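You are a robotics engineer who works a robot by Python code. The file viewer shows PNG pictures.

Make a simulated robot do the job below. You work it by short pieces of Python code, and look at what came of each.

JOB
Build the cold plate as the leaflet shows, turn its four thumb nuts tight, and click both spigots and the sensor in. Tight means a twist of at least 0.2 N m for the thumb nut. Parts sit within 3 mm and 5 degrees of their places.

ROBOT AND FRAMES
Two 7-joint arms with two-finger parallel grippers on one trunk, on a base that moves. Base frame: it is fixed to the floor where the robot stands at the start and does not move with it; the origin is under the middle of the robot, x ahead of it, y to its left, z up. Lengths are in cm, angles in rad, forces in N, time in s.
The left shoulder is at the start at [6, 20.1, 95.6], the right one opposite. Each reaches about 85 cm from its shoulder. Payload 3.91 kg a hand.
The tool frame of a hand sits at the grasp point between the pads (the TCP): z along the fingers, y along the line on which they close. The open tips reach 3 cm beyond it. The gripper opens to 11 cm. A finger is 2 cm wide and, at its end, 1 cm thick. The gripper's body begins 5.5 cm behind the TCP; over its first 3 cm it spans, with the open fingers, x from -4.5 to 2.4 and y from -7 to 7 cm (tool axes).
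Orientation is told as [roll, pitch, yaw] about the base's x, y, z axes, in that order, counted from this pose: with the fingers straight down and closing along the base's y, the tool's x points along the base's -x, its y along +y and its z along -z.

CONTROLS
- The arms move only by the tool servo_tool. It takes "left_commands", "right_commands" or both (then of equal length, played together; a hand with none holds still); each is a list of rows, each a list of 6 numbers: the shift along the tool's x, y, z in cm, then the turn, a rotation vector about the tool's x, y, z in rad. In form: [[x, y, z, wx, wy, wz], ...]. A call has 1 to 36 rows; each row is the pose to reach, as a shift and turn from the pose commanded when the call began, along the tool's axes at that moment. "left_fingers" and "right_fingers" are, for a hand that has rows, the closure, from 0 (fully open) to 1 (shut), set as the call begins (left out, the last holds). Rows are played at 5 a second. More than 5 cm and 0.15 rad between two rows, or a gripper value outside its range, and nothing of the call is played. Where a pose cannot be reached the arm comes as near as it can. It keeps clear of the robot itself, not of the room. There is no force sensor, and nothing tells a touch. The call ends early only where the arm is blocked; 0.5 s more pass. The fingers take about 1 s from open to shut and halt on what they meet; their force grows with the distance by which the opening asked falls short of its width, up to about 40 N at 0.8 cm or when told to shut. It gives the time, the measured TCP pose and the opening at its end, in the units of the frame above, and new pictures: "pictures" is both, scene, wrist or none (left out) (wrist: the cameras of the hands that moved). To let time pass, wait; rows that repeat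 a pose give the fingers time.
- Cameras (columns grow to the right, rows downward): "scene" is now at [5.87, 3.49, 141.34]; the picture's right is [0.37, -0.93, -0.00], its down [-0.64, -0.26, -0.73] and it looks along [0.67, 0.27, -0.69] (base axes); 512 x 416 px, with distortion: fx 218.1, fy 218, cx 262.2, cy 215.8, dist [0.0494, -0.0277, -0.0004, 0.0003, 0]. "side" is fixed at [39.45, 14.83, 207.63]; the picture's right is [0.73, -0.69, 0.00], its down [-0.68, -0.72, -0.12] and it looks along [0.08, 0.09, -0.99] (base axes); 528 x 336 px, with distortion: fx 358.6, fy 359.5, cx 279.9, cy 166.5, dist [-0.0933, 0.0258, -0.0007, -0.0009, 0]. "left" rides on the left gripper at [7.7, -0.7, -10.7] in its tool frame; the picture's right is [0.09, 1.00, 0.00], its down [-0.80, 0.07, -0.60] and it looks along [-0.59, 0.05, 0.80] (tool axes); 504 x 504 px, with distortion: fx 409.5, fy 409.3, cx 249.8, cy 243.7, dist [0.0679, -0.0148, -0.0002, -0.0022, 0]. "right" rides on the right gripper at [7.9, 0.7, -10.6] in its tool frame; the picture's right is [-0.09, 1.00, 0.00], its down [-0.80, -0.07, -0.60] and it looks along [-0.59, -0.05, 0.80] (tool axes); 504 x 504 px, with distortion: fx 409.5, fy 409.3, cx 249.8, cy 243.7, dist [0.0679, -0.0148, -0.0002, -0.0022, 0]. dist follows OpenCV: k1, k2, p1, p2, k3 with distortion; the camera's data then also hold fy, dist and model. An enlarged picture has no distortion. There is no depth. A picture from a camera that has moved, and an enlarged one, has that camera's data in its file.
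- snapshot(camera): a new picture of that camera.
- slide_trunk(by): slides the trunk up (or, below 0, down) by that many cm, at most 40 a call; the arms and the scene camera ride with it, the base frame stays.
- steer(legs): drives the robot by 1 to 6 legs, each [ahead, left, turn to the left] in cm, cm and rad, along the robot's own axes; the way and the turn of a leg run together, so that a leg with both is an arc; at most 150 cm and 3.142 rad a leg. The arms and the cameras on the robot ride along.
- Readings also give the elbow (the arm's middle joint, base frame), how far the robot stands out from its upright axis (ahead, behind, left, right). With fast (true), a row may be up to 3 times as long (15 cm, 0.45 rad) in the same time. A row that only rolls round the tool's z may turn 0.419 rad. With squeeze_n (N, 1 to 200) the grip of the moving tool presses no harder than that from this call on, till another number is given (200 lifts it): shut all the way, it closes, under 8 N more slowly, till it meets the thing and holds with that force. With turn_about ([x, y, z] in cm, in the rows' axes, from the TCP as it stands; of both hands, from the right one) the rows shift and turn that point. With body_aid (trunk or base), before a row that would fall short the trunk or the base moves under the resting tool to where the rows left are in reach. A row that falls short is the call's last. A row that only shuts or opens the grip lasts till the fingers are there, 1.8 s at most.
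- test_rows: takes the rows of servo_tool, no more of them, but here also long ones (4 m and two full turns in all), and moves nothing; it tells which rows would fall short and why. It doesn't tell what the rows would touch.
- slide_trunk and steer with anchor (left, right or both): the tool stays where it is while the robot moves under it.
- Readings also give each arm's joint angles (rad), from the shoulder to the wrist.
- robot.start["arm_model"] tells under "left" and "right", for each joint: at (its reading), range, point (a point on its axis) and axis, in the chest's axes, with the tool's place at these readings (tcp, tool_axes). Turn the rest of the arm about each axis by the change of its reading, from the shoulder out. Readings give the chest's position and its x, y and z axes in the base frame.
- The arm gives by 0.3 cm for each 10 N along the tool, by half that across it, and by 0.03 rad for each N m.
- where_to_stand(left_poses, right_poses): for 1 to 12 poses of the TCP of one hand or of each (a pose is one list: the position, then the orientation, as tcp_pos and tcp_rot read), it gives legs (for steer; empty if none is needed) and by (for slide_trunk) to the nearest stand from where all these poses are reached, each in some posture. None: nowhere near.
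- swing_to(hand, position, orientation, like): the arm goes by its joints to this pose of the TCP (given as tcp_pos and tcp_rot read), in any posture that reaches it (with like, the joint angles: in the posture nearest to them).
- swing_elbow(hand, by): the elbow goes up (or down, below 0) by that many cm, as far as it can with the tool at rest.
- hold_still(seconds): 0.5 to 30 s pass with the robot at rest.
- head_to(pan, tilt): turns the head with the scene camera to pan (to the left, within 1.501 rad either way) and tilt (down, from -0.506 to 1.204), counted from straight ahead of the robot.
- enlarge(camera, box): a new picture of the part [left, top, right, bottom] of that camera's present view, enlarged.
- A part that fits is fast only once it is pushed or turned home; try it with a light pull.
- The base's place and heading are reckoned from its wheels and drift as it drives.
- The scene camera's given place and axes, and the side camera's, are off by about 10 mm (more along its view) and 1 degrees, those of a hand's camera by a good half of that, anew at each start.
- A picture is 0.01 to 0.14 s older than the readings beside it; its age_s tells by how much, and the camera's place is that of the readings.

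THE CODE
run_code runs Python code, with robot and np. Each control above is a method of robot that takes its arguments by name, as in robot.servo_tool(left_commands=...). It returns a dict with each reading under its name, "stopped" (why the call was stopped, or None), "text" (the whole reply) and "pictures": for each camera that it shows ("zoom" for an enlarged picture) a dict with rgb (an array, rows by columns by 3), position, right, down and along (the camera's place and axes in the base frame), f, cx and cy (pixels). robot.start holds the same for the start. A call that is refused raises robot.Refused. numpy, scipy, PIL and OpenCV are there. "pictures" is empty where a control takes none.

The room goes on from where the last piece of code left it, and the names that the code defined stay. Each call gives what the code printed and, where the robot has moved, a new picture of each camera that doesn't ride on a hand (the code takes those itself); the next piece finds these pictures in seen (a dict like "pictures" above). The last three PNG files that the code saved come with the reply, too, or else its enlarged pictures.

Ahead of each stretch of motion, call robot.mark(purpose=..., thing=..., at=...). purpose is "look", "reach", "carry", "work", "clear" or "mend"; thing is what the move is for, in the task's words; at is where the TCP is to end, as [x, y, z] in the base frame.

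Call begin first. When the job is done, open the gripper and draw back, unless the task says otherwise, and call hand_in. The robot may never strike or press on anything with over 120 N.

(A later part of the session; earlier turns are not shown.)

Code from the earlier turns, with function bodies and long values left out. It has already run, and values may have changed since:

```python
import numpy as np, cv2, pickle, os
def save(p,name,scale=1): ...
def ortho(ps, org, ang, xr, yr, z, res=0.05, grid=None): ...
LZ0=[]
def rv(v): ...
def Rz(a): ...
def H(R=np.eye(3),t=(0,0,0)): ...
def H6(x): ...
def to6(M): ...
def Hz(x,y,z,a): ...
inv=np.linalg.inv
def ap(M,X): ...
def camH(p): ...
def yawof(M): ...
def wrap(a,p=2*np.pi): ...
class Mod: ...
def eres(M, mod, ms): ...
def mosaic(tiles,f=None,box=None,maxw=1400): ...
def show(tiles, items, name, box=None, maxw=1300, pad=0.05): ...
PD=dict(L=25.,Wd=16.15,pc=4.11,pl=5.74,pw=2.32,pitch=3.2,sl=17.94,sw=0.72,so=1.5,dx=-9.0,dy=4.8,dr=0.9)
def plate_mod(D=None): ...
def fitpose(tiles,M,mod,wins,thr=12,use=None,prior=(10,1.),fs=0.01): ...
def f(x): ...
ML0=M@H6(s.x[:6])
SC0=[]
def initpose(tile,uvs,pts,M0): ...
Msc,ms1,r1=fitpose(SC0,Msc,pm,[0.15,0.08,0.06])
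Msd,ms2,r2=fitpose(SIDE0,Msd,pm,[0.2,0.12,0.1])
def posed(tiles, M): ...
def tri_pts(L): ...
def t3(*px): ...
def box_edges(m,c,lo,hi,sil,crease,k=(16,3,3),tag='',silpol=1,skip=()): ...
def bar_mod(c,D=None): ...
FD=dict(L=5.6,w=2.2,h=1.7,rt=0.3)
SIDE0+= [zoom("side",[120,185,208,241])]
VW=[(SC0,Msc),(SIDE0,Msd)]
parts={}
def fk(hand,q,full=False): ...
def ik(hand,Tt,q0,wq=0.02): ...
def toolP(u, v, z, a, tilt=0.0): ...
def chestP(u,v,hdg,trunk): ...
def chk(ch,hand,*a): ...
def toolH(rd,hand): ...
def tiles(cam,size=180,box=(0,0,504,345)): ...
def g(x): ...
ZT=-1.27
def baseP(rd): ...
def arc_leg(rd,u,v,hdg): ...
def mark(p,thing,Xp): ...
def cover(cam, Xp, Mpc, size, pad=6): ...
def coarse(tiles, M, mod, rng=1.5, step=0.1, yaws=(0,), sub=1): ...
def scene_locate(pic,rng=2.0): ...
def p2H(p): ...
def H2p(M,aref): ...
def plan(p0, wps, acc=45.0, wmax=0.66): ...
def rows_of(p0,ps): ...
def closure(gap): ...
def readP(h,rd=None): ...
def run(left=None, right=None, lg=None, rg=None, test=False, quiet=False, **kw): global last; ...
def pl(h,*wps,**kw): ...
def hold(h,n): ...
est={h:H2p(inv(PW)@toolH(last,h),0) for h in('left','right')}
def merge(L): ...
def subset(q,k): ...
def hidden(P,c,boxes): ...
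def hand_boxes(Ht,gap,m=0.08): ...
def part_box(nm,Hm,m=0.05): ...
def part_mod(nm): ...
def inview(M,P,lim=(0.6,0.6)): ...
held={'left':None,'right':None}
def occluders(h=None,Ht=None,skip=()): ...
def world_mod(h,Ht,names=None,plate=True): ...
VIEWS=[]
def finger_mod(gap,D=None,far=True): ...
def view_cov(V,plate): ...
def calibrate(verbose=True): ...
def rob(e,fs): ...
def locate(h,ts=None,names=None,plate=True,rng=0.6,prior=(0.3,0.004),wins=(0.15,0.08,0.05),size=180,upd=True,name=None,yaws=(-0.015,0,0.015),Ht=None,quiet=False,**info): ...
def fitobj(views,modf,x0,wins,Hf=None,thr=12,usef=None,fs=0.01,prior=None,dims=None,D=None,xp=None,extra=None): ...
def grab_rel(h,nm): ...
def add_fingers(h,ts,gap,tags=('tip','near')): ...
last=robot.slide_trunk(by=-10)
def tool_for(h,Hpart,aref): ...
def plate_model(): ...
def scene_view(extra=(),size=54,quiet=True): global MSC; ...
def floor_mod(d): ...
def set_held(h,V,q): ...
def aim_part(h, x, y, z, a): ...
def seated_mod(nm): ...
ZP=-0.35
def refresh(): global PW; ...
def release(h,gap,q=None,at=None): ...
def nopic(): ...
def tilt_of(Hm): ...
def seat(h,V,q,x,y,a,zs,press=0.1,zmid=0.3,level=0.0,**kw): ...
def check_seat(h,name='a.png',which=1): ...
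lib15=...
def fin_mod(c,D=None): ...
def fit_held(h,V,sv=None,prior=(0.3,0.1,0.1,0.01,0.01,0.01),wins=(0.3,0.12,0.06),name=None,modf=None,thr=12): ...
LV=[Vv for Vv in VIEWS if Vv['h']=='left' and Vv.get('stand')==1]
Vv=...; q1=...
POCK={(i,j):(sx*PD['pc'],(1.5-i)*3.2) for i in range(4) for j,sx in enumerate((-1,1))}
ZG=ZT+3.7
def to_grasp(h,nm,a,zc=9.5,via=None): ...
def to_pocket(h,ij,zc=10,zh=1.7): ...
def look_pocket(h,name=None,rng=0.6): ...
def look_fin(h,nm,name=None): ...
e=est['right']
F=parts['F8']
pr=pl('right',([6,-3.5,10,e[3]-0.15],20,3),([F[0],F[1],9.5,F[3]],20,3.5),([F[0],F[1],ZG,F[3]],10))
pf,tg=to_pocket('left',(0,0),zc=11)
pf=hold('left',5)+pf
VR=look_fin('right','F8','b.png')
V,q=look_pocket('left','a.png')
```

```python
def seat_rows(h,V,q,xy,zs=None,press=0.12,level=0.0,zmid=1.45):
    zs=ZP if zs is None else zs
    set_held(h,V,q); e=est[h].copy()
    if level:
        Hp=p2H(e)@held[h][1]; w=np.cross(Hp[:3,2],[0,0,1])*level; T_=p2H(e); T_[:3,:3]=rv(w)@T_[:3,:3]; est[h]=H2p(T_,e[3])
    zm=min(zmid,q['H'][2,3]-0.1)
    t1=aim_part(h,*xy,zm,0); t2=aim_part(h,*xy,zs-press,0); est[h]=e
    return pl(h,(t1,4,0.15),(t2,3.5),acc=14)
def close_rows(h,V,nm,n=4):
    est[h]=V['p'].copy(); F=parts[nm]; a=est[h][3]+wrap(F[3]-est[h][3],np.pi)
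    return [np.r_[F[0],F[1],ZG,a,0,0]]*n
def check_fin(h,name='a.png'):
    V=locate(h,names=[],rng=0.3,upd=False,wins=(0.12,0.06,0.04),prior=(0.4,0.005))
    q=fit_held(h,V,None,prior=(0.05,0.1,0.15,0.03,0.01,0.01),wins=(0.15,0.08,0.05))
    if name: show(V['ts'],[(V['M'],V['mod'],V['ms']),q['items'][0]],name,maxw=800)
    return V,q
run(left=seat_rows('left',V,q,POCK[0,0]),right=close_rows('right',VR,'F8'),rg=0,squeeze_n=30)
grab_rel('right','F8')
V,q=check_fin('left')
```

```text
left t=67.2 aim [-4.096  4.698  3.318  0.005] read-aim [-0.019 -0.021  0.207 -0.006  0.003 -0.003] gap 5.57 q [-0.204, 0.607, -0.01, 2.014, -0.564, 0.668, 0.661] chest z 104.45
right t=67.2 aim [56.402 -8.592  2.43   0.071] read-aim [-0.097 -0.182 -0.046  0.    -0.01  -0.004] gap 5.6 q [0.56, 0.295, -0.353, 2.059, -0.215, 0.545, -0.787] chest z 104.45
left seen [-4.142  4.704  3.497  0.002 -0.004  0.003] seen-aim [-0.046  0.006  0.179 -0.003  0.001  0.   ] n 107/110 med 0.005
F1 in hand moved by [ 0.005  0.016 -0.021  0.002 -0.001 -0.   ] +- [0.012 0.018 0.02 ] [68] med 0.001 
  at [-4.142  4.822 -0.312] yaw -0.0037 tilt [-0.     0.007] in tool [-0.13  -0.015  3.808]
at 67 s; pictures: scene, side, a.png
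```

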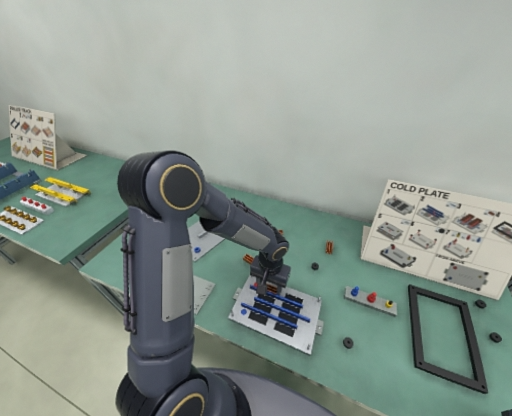

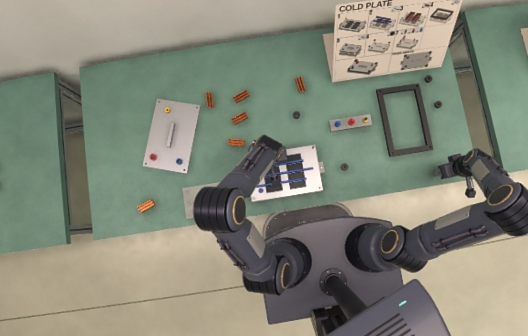

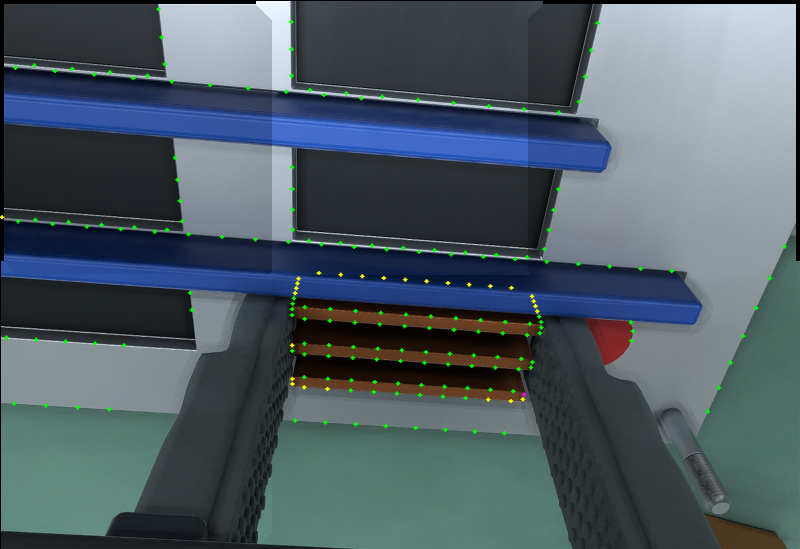

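```python
ZP=-0.32
def let_go(h,ij,q,what):
    e=est[h]; mark('clear',what,(e[0],e[1],9))
    assert q['H'][2,3]<-0.2 and np.abs(q['H'][:2,3]-POCK[ij]).max()<0.13
    release(h,7.4,at=(*q['H'][:2,3],ZP,0))
let_go('left',(0,0),q,'first fin block')
F=parts['F7']
pf=to_grasp('left','F7',F[3])
pr,tg=to_pocket('right',(0,1))
print(len(pf),len(pr),tg); run(left=pf,right=pr,test=True)
mark('carry','second fin block',(tg[0],tg[1],3.4))
run(left=pf,right=pr)
VL=look_fin('left','F7')
V,q=look_pocket('right','a.png')
```

```text
18 20 [ 4.103  4.8    5.4   -0.     0.     0.   ]
test: every row is in reach
left t=73.2 aim [-49.363  -3.914   2.43    0.355] read-aim [-0.02   0.229 -0.076 -0.007  0.01   0.003] gap 7.35 q [0.777, 0.527, -0.248, 1.527, -0.086, 0.813, -0.579] chest z 104.59
right t=73.2 aim [ 4.103  4.8    5.4   -0.   ] read-aim [ 0.006 -0.127  0.114  0.004  0.001 -0.006] gap 5.59 q [-0.562, 0.869, 0.127, 1.696, -0.506, 0.86, 1.04] chest z 104.59
left seen [-49.442  -3.705   2.276   0.355   0.002   0.001] seen-aim [-0.079  0.209 -0.154 -0.     0.002  0.001] n 94/94 med 0.003
right seen [ 3.882  4.71   5.611  0.003  0.002 -0.002] seen-aim [-0.221 -0.09   0.211  0.003  0.002 -0.002] n 64/73 med 0.005
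F8 in hand moved by [ 0.048  0.075 -0.036 -0.    -0.002  0.001] +- [0.008 0.009 0.016] [85] med 0.002 
  at [3.937 4.792 1.876] yaw 0.0035 tilt [-0.004 -0.002] in tool [-0.075 -0.048  3.736]
at 73 s; pictures: scene, side, a.png
```

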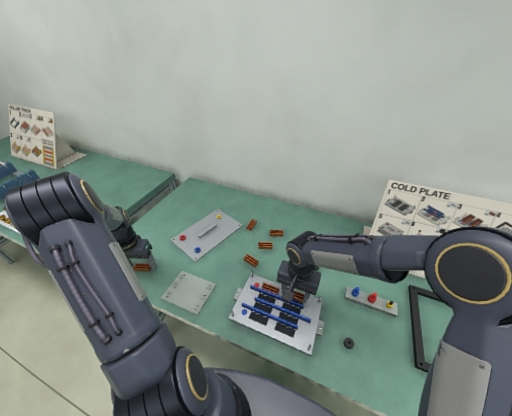

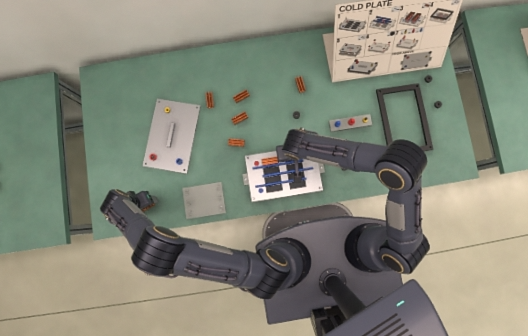

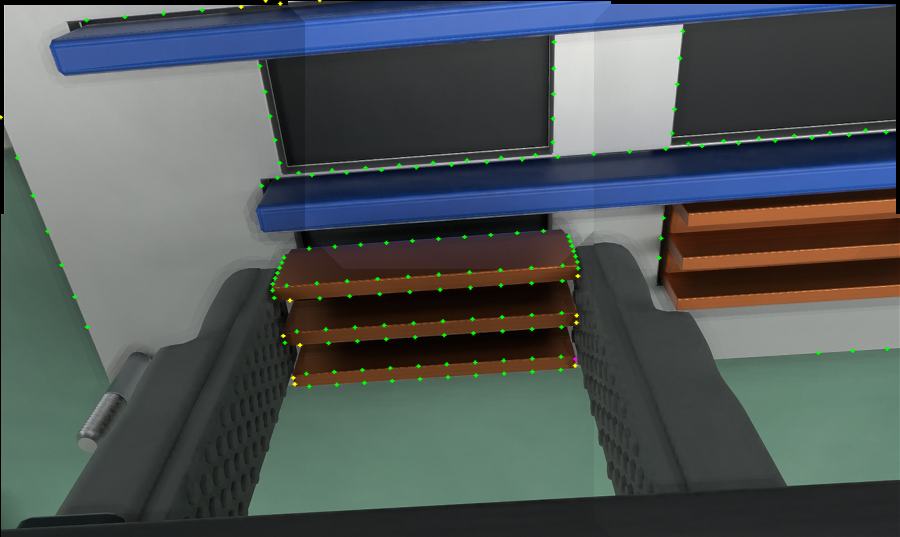

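```python
mark('carry','second fin block',(4.1,4.75,3.4))
run(right=seat_rows('right',V,q,POCK[0,1]),left=close_rows('left',VL,'F7'),lg=0,squeeze_n=30)
grab_rel('left','F7')
V,q=check_fin('right')
```

```text
left t=74.4 aim [-49.363  -3.914   2.43    0.355] read-aim [ 0.064 -0.017  0.014 -0.006  0.002 -0.004] gap 5.57 q [0.773, 0.517, -0.253, 1.541, -0.093, 0.803, -0.576] chest z 104.6
right t=74.4 aim [ 4.048  4.718  3.295 -0.001] read-aim [ 0.168  0.065  0.049 -0.006 -0.004 -0.003] gap 5.6 q [-0.557, 0.911, 0.106, 1.709, -0.52, 0.805, 1.056] chest z 104.6
right seen [ 4.051  4.724  3.43  -0.005  0.002  0.   ] seen-aim [ 0.003  0.007  0.134 -0.005  0.     0.002] n 73/80 med 0.007
F8 in hand moved by [-0.004 -0.01   0.004 -0.004  0.001  0.   ] +- [0.013 0.019 0.023] [67] med 0.002 
  at [ 4.103  4.789 -0.302] yaw -0.0045 tilt [-0.004  0.004] in tool [-0.065 -0.045  3.731]
at 74 s; pictures: scene, side, a.png
```

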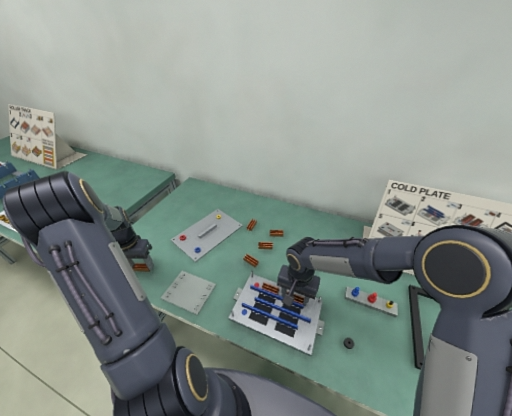

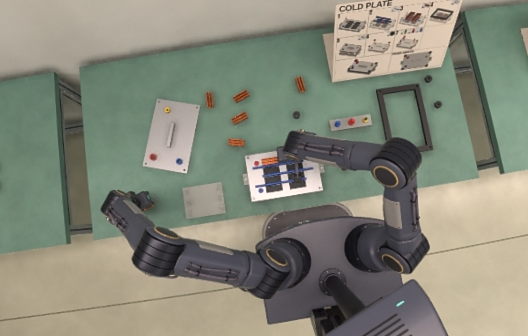

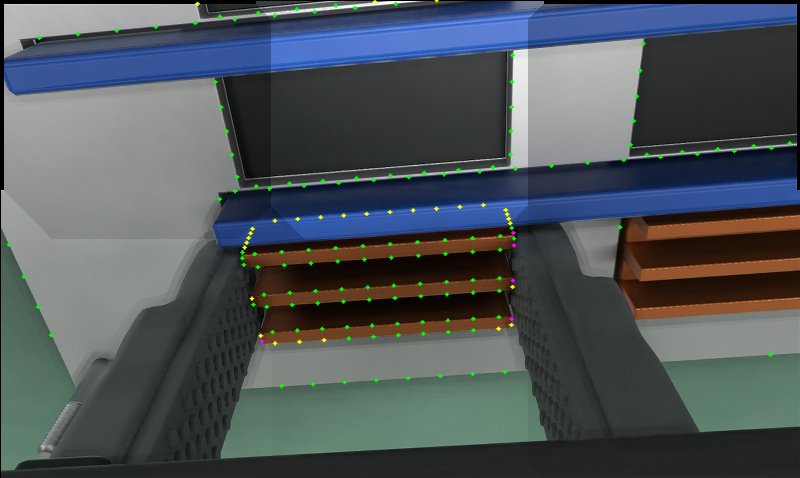

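```python
let_go('right',(0,1),q,'second fin block')
F=parts['F6']
pr=to_grasp('right','F6',F[3]-np.pi,zc=8.5)
pf,tg=to_pocket('left',(1,0),zh=1.8)
print(len(pf),len(pr),tg); t=run(left=pf,right=pr,test=True); assert 'every row' in t['text']
mark('carry','third fin block',(tg[0],tg[1],3.4))
run(left=pf,right=pr)
VR=look_fin('right','F6','b.png')
V,q=look_pocket('left','a.png')
```

```text
18 16 [-4.103  1.6    5.5    0.     0.     0.   ]
test: every row is in reach
left t=79.8 aim [-4.103  1.6    5.5    0.   ] read-aim [ 0.017 -0.243  0.184 -0.001  0.002 -0.007] gap 5.57 q [-0.185, 0.494, 0.066, 2.128, -0.606, 0.693, 0.742] chest z 104.53
right t=79.8 aim [11.104 30.94   2.43  -1.46 ] read-aim [ 0.341 -0.044 -0.016 -0.002  0.001  0.001] gap 7.38 q [-0.332, 1.415, -0.182, 0.483, -0.157, 1.351, 1.799] chest z 104.53
right seen [11.313 30.982  2.43  -1.459 -0.     0.001] seen-aim [ 0.209  0.043 -0.     0.001 -0.     0.001] n 94/94 med 0.005
left seen [-4.156  1.438  5.631  0.    -0.    -0.003] seen-aim [-0.053 -0.162  0.131  0.    -0.    -0.003] n 145/152 med 0.004
F7 in hand moved by [ 0.009 -0.072 -0.048 -0.004 -0.001  0.002] +- [0.008 0.012 0.016] [86] med 0.002 
  at [-4.147  1.378  1.883] yaw 0.0025 tilt [-0.001  0.001] in tool [ 0.072 -0.009  3.748]
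at 80 s; pictures: scene, side, b.png, a.png
```

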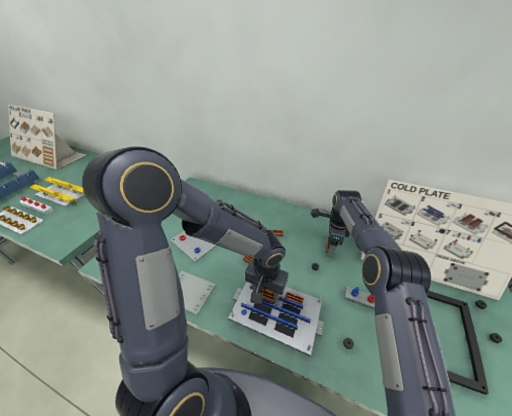

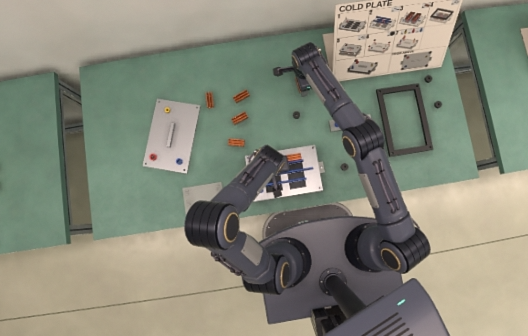

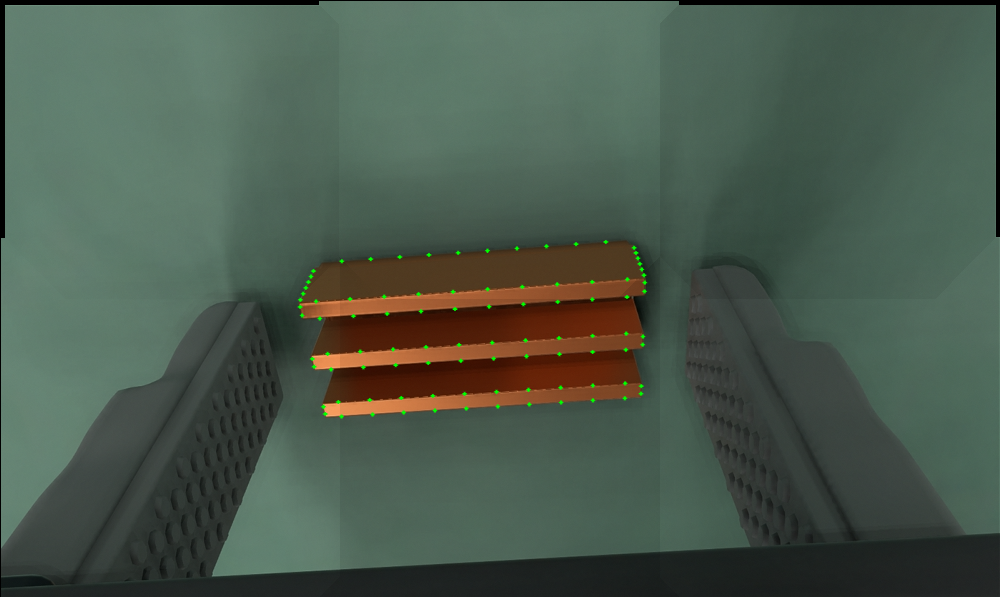

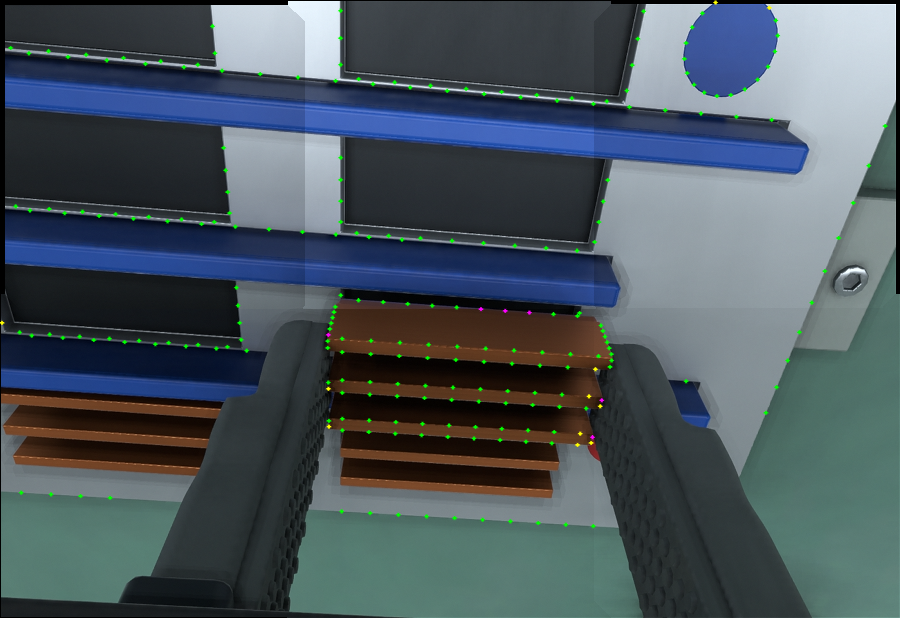

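```python
run(left=seat_rows('left',V,q,POCK[1,0],zmid=1.6),right=close_rows('right',VR,'F6'),rg=0,squeeze_n=30)
grab_rel('right','F6')
V,q=check_fin('left')
```

```text
left t=81.0 aim [-4.112  1.66   3.308 -0.002] read-aim [ 0.188 -0.045  0.087 -0.007  0.    -0.002] gap 5.57 q [-0.187, 0.56, 0.037, 2.128, -0.646, 0.628, 0.766] chest z 104.54
right t=81.0 aim [11.104 30.94   2.43  -1.46 ] read-aim [ 0.12  -0.111  0.004 -0.003 -0.003  0.003] gap 5.55 q [-0.335, 1.412, -0.182, 0.49, -0.157, 1.342, 1.805] chest z 104.54
left seen [-4.057  1.683  3.444 -0.007  0.    -0.002] seen-aim [ 0.055  0.023  0.136 -0.005  0.     0.001] n 122/129 med 0.004
F7 in hand moved by [-0.006 -0.005  0.01   0.     0.003  0.002] +- [0.009 0.017 0.02 ] [75] med 0.001 
  at [-4.054  1.615 -0.294] yaw -0.0027 tilt [0.002 0.001] in tool [ 0.077 -0.003  3.738]
at 81 s; pictures: scene, side, a.png
```

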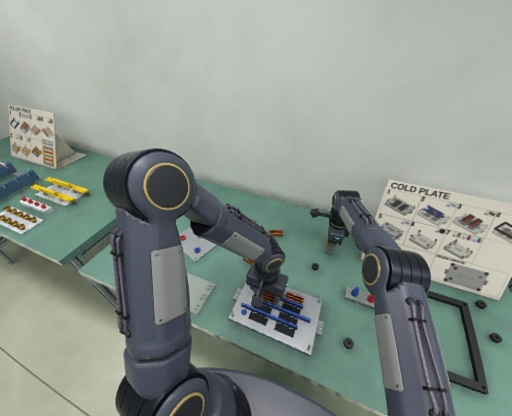

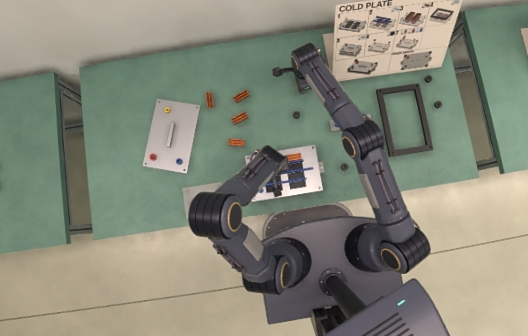

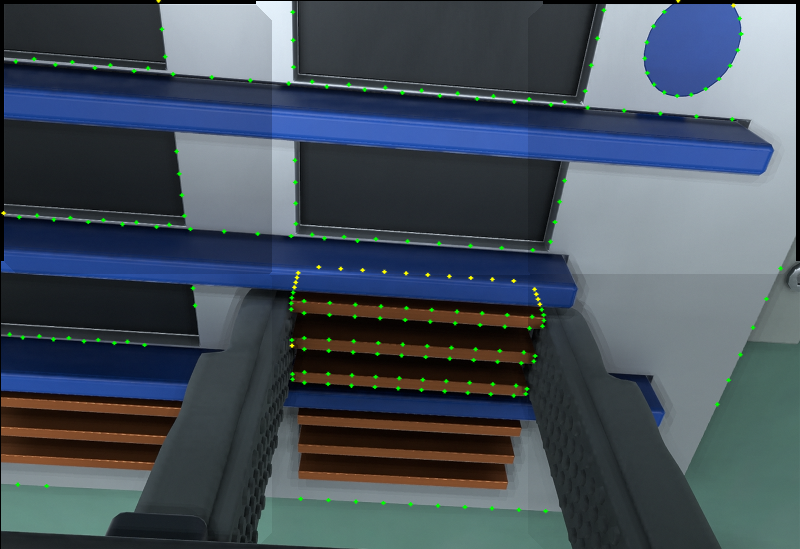

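```python
let_go('left',(1,0),q,'third fin block')
F=parts['F2']
pf=to_grasp('left','F2',F[3],zc=9)
pr,tg=to_pocket('right',(1,1),zh=1.8,zc=9); pr=hold('right',2)+pr
print(len(pf),len(pr),tg); t=run(left=pf,right=pr,test=True); assert 'every row' in t['text'] and abs(tg[3])<0.1
mark('carry','fourth fin block',(tg[0],tg[1],3.4))
run(left=pf,right=pr)
VL=look_fin('left','F2')
V,q=look_pocket('right','a.png')
```

```text
18 18 [ 4.103  1.6    5.5   -0.     0.     0.   ]
test: every row is in reach
left t=86.4 aim [-22.095  30.316   2.43    1.55 ] read-aim [ 0.23  -0.162 -0.086 -0.004  0.002  0.005] gap 7.38 q [0.096, 1.136, -0.218, 0.721, -0.15, 1.229, 1.405] chest z 104.57
right t=86.4 aim [ 4.103  1.6    5.5   -0.   ] read-aim [-0.053 -0.101 -0.016 -0.005 -0.006  0.001] gap 5.55 q [-0.6, 0.833, 0.127, 1.798, -0.501, 0.808, 1.108] chest z 104.57
left seen [-21.986  30.218   2.448   1.545  -0.      0.   ] seen-aim [ 0.109 -0.098  0.018 -0.005 -0.     0.   ] n 94/94 med 0.004
right seen [ 3.981  1.561  5.49  -0.006 -0.003  0.003] seen-aim [-0.122 -0.039 -0.01  -0.006 -0.003  0.003] n 53/61 med 0.003
F6 in hand moved by [-0.043  0.022 -0.051 -0.006  0.001  0.001] +- [0.008 0.009 0.016] [83] med 0.002 
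  at [4.013 1.529 1.739] yaw -0.0041 tilt [ 0.003 -0.003] in tool [ 0.022 -0.043  3.751]
at 86 s; pictures: scene, side, a.png
```

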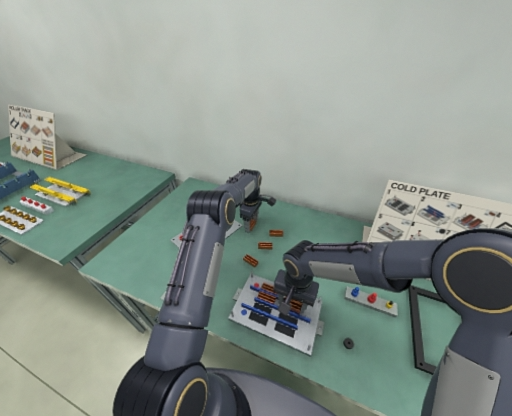

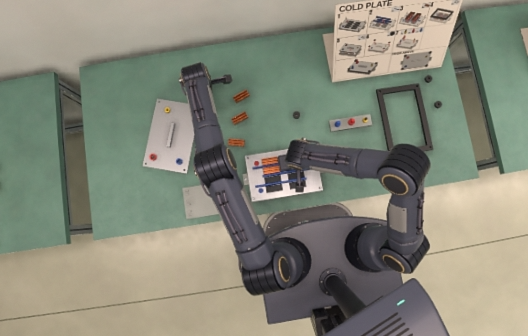

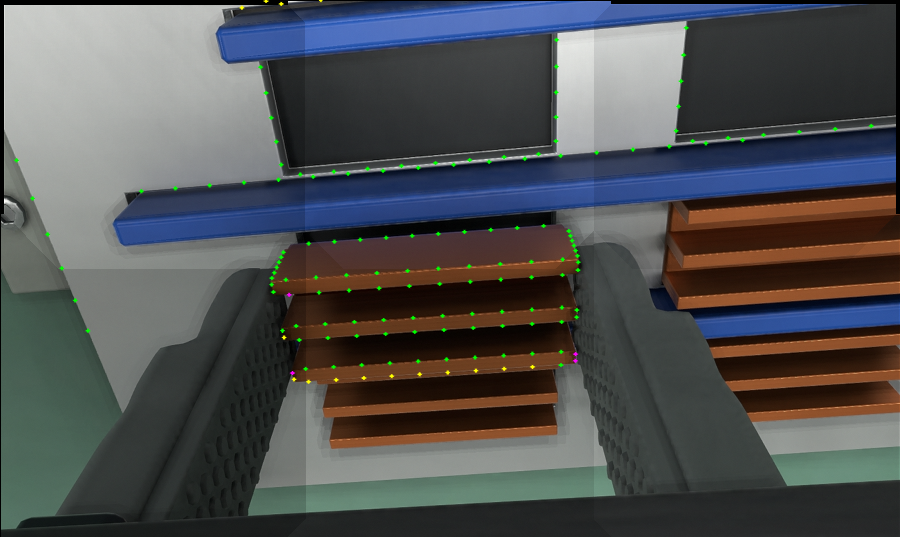

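```python
run(right=seat_rows('right',V,q,POCK[1,1],zmid=1.6),left=close_rows('left',VL,'F2'),lg=0,squeeze_n=30)
grab_rel('left','F2')
V,q=check_fin('right')
# the frame, from the fixed cameras
SDF=cover('side',[(36,-2,ZT),(62,30,ZT),(36,30,ZT),(62,-2,ZT)],Msd,88)
save(ortho(posed(SDF,Msd),(0,0),0,(35,64),(-3,31),0.0,0.035,2),'b.png')
```

```text
left t=88.1 aim [-22.095  30.316   2.43    1.55 ] read-aim [ 0.182 -0.11   0.114 -0.004  0.002  0.005] gap 5.57 q [0.098, 1.141, -0.218, 0.71, -0.15, 1.236, 1.405] chest z 104.57
right t=88.1 aim [ 4.072  1.632  3.311 -0.001] read-aim [ 0.063 -0.063  0.064  0.004 -0.002  0.001] gap 5.55 q [-0.597, 0.878, 0.108, 1.803, -0.52, 0.761, 1.112] chest z 104.57
right seen [ 4.085  1.629  3.44   0.001 -0.002  0.002] seen-aim [ 0.013 -0.003  0.129  0.002  0.001 -0.001] n 56/63 med 0.004
F6 in hand moved by [-0.004  0.011  0.02   0.     0.003 -0.002] +- [0.009 0.015 0.018] [74] med 0.002 
  at [ 4.123  1.589 -0.29 ] yaw 0.0005 tilt [-0.001 -0.004] in tool [ 0.033 -0.047  3.73 ]
at 88 s; pictures: scene, side, a.png, b.png
```

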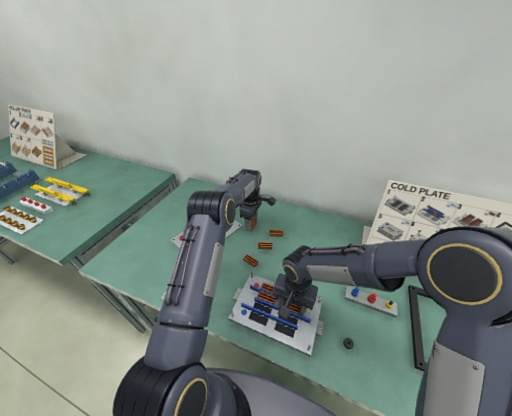

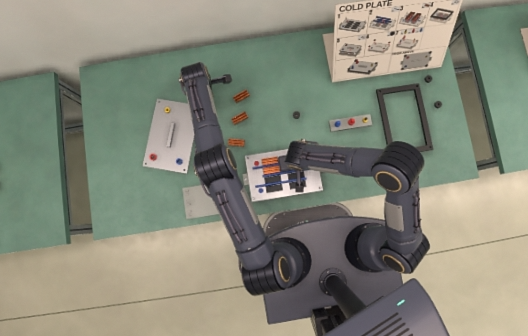

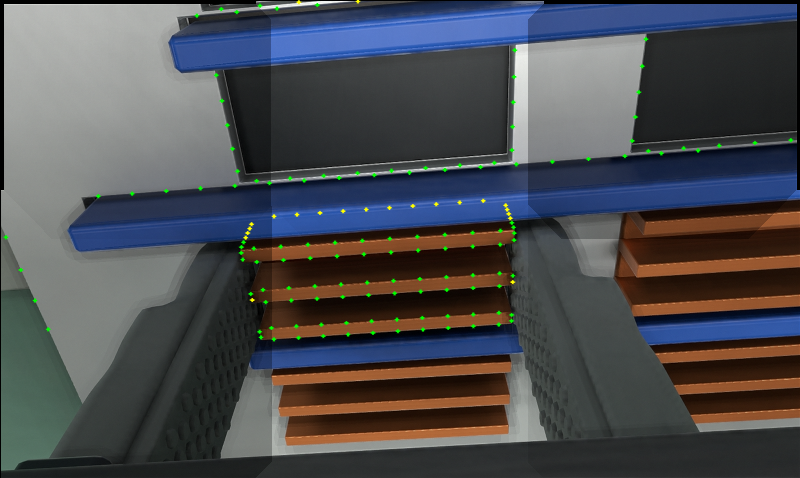

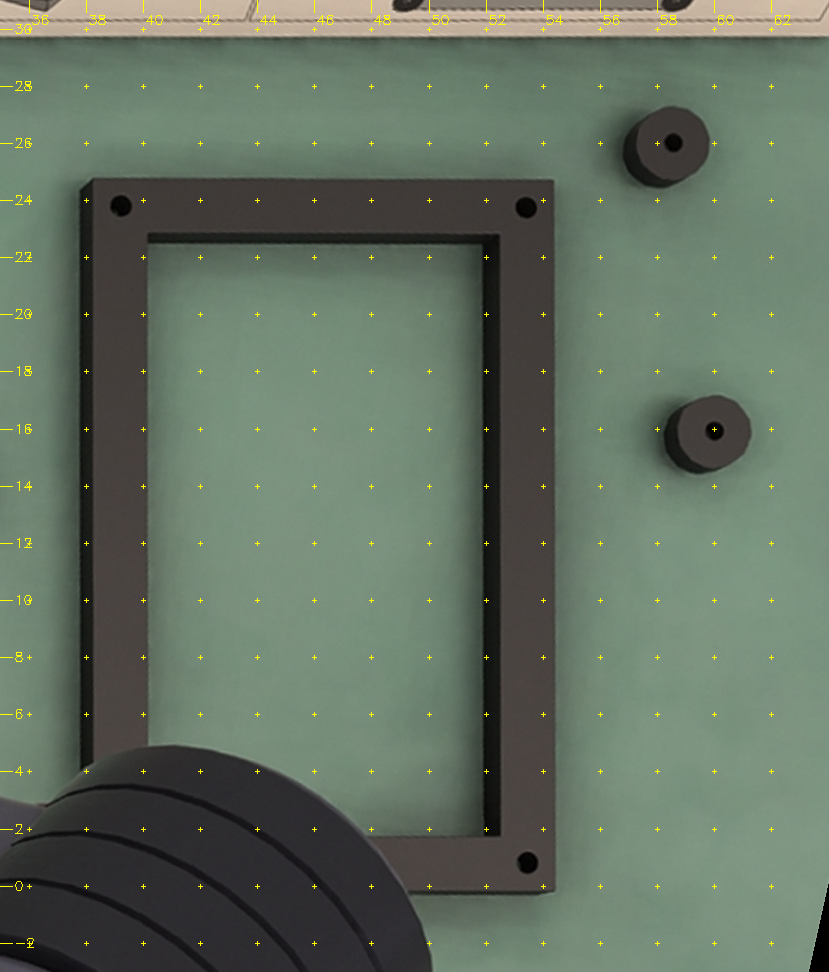

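```python
lib16=r'''
RD=dict(L=24.975,Wd=16.165,t=1.95,h=1.45,hr=0.36,hx=11.5,hy=7.1)
def frame_mod(c,D=None):
    D=D or RD;m=Mod();L,Wd,t,h=D['L'],D['Wd'],D['t'],D['h']
    box_edges(m,c,(-L/2,-Wd/2,0),(L/2,Wd/2,h),'lum','lum',(30,20,2),'o',-1,skip=('z:',))
    a,b=L/2-t,Wd/2-t
    for ax,s in((0,-1),(0,1),(1,-1),(1,1)):
        n=np.eye(3)[ax]*s;e=(a,b)[ax];o=(b,a)[ax];tt=np.eye(3)[1-ax];k=(16,26)[ax]
        if (c[ax]*s)<e-0.5:
            m.seg(n*e-tt*o+[0,0,h],n*e+tt*o+[0,0,h],n,'lum',k,'ic',-1,0.03)
            m.seg(n*e-tt*o,n*e+tt*o,-n-np.array([0,0,1]),'lum',k,'ib',-1,0.1)
        else: m.seg(n*e-tt*o+[0,0,h],n*e+tt*o+[0,0,h],-n,'lum',k,'it',-1,0.03)
    for sx in(-1,1):
        for sy in(-1,1): m.circ(sx*D['hx'],sy*D['hy'],h,D['hr'],1,'lum',8,'hole',-1)
    return m.done()
LD=dict(L=24.975,Wd=16.165,h=0.4,hr=0.36,hx=11.5,hy=7.1,hl=9.0,hw=1.2,hh=1.9,rx=-8.83,ry=4.8,rr=1.22,ri=0.62,rh=0.9,yx=8.83,yy=3.6,yr=0.92,yi=0.42)
def lid_mod(c,D=None):
    D=D or LD;m=Mod();L,Wd,h=D['L'],D['Wd'],D['h']
    m.rect(0,0,L,Wd,h,1,'lum',(30,20),'out')
    for sx in(-1,1):
        for sy in(-1,1): m.circ(sx*D['hx'],sy*D['hy'],h,D['hr'],-1,'lum',10,'hole')
    m.rect(0,0,D['hl'],D['hw'],D['hh'],1,'lum',(12,3),'han',0)
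    m.circ(D['rx'],D['ry'],D['rh'],D['rr'],1,'r',16,'redo',0);m.circ(D['rx'],D['ry'],D['rh'],D['ri'],-1,'r',12,'redi')
    m.circ(D['rx'],-D['ry'],D['rh'],D['rr'],1,'b',16,'bluo',0);m.circ(D['rx'],-D['ry'],D['rh'],D['ri'],-1,'b',12,'blui')
    m.circ(D['yx'],D['yy'],D['rh'],D['yr'],1,'r',16,'yelo',0);m.circ(D['yx'],D['yy'],D['rh'],D['yi'],-1,'r',12,'yeli')
    return m.done()
ND=dict(r=1.29,h=1.25,hr=0.33)
def nut_mod(c,D=None):
    D=D or ND;m=Mod();r,h=D['r'],D['h'];d=np.array(c[:2],float);dn=np.linalg.norm(d);d/=dn+1e-9
    for a in np.arange(32)*2*np.pi/32:
        n=np.array([np.cos(a),np.sin(a),0]);t=np.array([-n[1],n[0],0]);front=(n[:2]@d)*dn>r
        def add(P,N,tag,pol): m.P.append(P);m.T.append(t);m.N.append(N);m.ch.append('lum');m.tag.append(tag);m.pol.append(pol)
        if front: add(n*r+[0,0,h],n,'crease',1);add(n*r,n-np.array([0,0,1]),'bot',-1)
        else: add(n*r+[0,0,h],n,'top',-1)
    m.circ(0,0,h,D['hr'],1,'lum',16,'hole',-1)
    return m.done()
'''
open('lib.py','a').write(lib16); exec(lib16)
qf=fitobj(VW,frame_mod,(46.15,12.3,ZT,np.pi/2+0.003),[0.3,0.15,0.1,0.07],dims=['L','Wd','t','h','hr','hx','hy'],D=RD,thr=8); print(qf['x'],{k:round(v,3) for k,v in qf['D'].items()},qf['n'],qf['tot'],qf['med'])
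show(SC0,[qf['items'][0]],'a.png','auto',1000,0.02)
NUT={}
for nm,x0 in dict(N1=(21.55,-1.15),N2=(7.7,19.85),N3=(59.55,15.75),N4=(58.1,25.75)).items():
    qn=fitobj(VW+([(LZ0,ML0)] if nm in('N1','N2') else []),nut_mod,(*x0,ZT),[0.3,0.15,0.08],Hf=lambda x:H(t=x),dims=['r','h','hr'],D=ND,thr=8); NUT[nm]=qn['x']; print(nm,qn['x'],{k:round(v,3) for k,v in qn['D'].items()},qn['n'],qn['med'])
o2=ortho(posed(SC0,Msc),(-37.55,19.7),1.252,(-14,14),(-9,9),-0.85,0.025,1)
o3=ortho(posed(SIDE0,Msd),(-37.55,19.7),1.252,(-14,14),(-9,9),-0.85,0.025,1)
save(np.vstack([o2,o3]),'b.png')
```

```text
[46.3   12.25  -1.247  1.57 ] {'L': np.float64(24.953), 'Wd': np.float64(16.191), 't': np.float64(1.928), 'h': np.float64(1.354), 'hr': np.float64(0.346), 'hx': np.float64(11.458), 'hy': np.float64(7.111)} [302, 306] [308, 308] 0.014308064562217355
N1 [21.495 -1.211 -1.286] {'r': np.float64(1.279), 'h': np.float64(1.398), 'hr': np.float64(0.314)} [57, 59, 60] 0.008050001705199095
N2 [ 7.819 19.808 -1.233] {'r': np.float64(1.271), 'h': np.float64(1.365), 'hr': np.float64(0.305)} [57, 59, 56] 0.01216766884838869
N3 [60.186 15.992 -1.4  ] {'r': np.float64(1.282), 'h': np.float64(1.027), 'hr': np.float64(0.289)} [18, 59] 0.005224845169432766
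N4 [58.42  25.906 -1.179] {'r': np.float64(1.266), 'h': np.float64(1.439), 'hr': np.float64(0.284)} [59, 54] 0.014483074697731477
at 88 s; pictures: a.png, b.png
```

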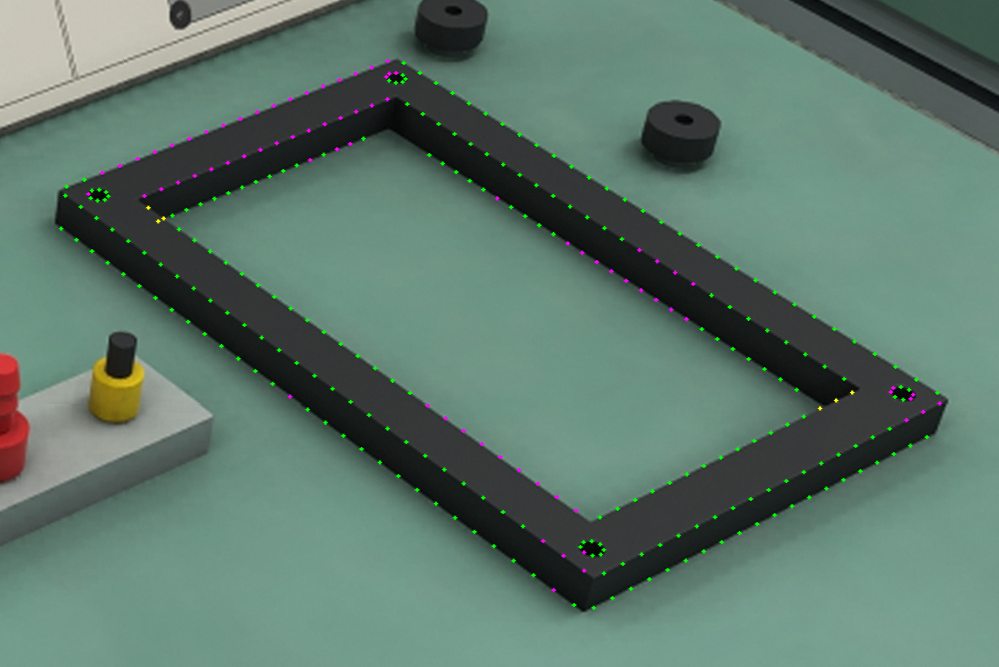

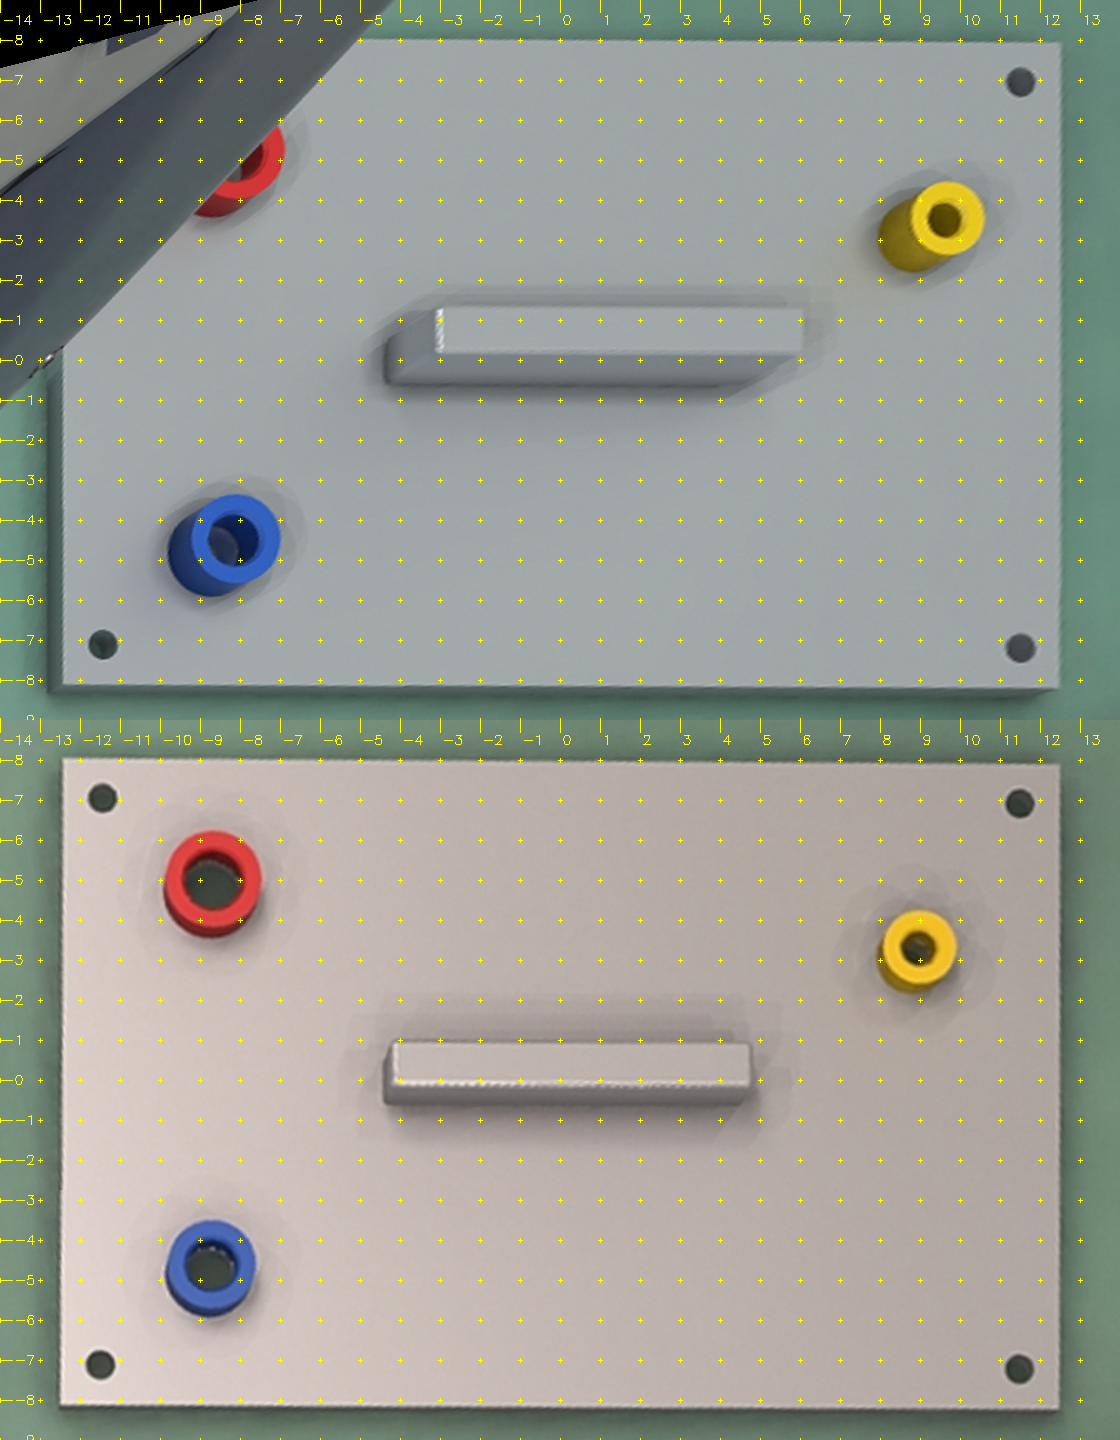

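```python
RD.update(t=1.93,h=1.36,hr=0.355); FR=qf['x'].copy(); FR[2]=ZT
let_go('right',(1,1),q,'fourth fin block')
e=est['right']
pr=pl('right',([e[0],e[1],11,e[3]],14,3.2),([53.42,12.25,11,0],20))
pf,tg=to_pocket('left',(2,0),zh=1.8,zc=9.5)
print(len(pf),len(pr),tg); t=run(left=pf,right=pr,test=True); assert 'every row' in t['text'] and abs(tg[3])<0.1
mark('carry','fifth fin block',(tg[0],tg[1],3.4))
run(left=pf,right=pr)
V,q=look_pocket('left','a.png')
```

```text
17 18 [-4.103 -1.6    5.5    0.     0.     0.   ]
test: every row is in reach
left t=93.6 aim [-4.103 -1.6    5.5    0.   ] read-aim [ 0.171 -0.033 -0.076 -0.001  0.    -0.002] gap 5.57 q [-0.23, 0.457, 0.035, 2.222, -0.611, 0.646, 0.784] chest z 104.44
right t=93.6 aim [53.42 12.25 11.    0.  ] read-aim [ 0.162 -0.118 -0.326  0.003 -0.002 -0.008] gap 7.36 q [0.412, 0.508, -0.01, 1.452, -0.358, 1.054, -0.264] chest z 104.44
left seen [-4.074 -1.483  5.386  0.001  0.001  0.001] seen-aim [ 0.029  0.117 -0.114  0.001  0.001  0.001] n 135/138 med 0.004
F2 in hand moved by [ 0.01  -0.025 -0.011  0.006 -0.004  0.   ] +- [0.008 0.011 0.015] [80] med 0.002 
  at [-4.061 -1.512  1.675] yaw 0.0016 tilt [-0.005 -0.005] in tool [ 0.025 -0.01   3.711]
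at 94 s; pictures: scene, side, a.png
```

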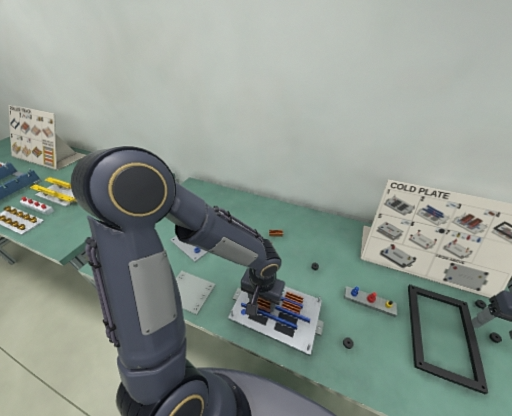

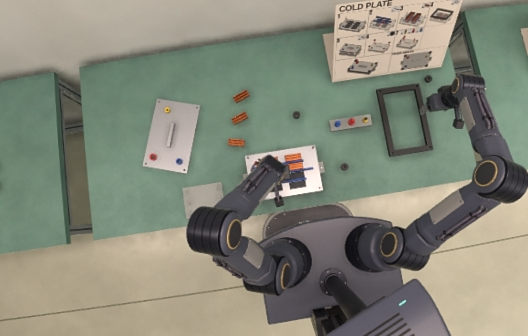

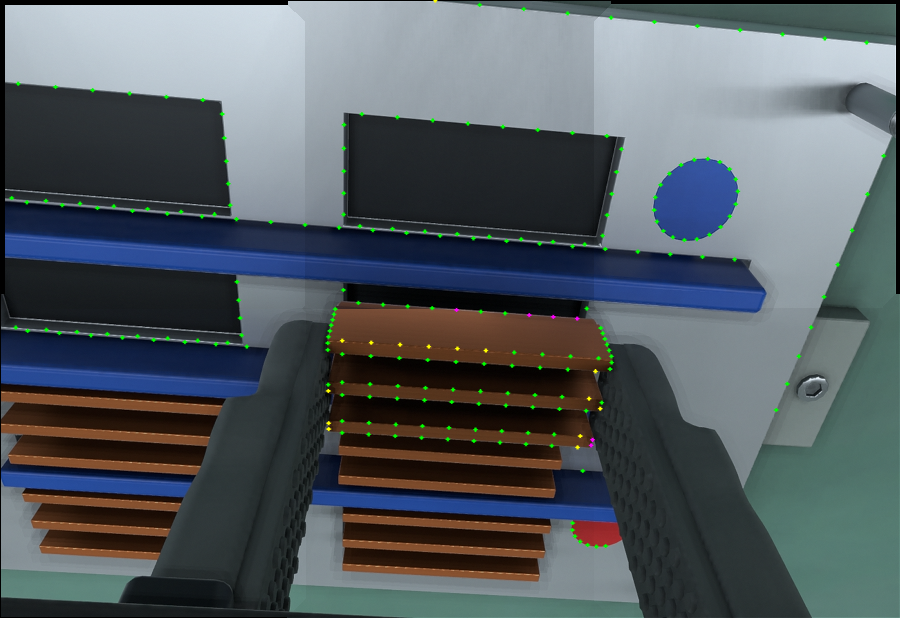

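```python
def cycle(ij,what,nxt,ij2,what2):
    global V,q
    mark('carry',what,(*POCK[ij],3.4))
    run(left=seat_rows('left',V,q,POCK[ij],zmid=1.6))
    V,q=check_fin('left','a.png')
    let_go('left',ij,q,what)
    F=parts[nxt]; mark('reach',what2,(F[0],F[1],ZG))
    run(left=to_grasp('left',nxt,F[3],zc=9.5))
    VL=look_fin('left',nxt); assert np.abs(VL['p']-VL['aim'])[:3].max()<0.45 and len(VL['ms'][0])>70
    run(left=close_rows('left',VL,nxt),lg=0,squeeze_n=30,quiet=True); assert abs(last['left_finger_gap']-5.57)<0.12
    grab_rel('left',nxt)
    pf,tg=to_pocket('left',ij2,zh=1.8,zc=9.5); assert abs(tg[3])<0.1
    mark('carry',what2,(tg[0],tg[1],3.4))
    run(left=pf)
    V,q=look_pocket('left','b.png')
cycle((2,0),'fifth fin block','F3',(2,1),'sixth fin block')
```

```text
left t=94.8 aim [-4.116 -1.571  3.271 -0.   ] read-aim [ 0.211 -0.068  0.223 -0.001 -0.001 -0.003] gap 5.57 q [-0.239, 0.517, -0.002, 2.234, -0.66, 0.576, 0.826] chest z 104.45
left seen [-4.067 -1.57   3.427  0.002  0.     0.   ] seen-aim [ 0.048  0.001  0.156  0.002 -0.001 -0.001] n 119/123 med 0.003
F2 in hand moved by [-0.002  0.007  0.005  0.009  0.    -0.   ] +- [0.01  0.019 0.022] [71] med 0.004 
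  at [-4.059 -1.59  -0.279] yaw 0.0018 tilt [-0.003 -0.015] in tool [ 0.018 -0.008  3.706]
left t=99.1 aim [-10.629  29.743   2.43    0.366] read-aim [ 0.151  0.011  0.164  0.002  0.006 -0.001] gap 7.35 q [-0.002, 1.124, 0.012, 0.86, -0.387, 1.182, 0.522] chest z 104.45
left seen [-10.629  29.743   2.43    0.366   0.     -0.   ] seen-aim [-0.  0.  0.  0.  0. -0.] n 94/94 med 0.013
left t=104.0 aim [ 4.103 -1.6    5.5   -0.   ] read-aim [ 0.303 -0.044  0.154 -0.005 -0.002  0.003] gap 5.58 q [-0.424, 0.588, 0.094, 2.128, -0.579, 0.691, 0.997] chest z 104.52
left seen [ 4.218 -1.649  5.645 -0.002 -0.001  0.004] seen-aim [ 0.115 -0.049  0.145 -0.002 -0.001  0.004] n 98/103 med 0.004
F3 in hand moved by [ 0.008 -0.004 -0.033  0.002 -0.002 -0.003] +- [0.008 0.011 0.016] [82] med 0.003 
  at [ 4.223 -1.667  1.912] yaw -0.0051 tilt [-0.001  0.001] in tool [ 0.004 -0.008  3.733]
at 104 s; pictures: scene, side, a.png, b.png
```

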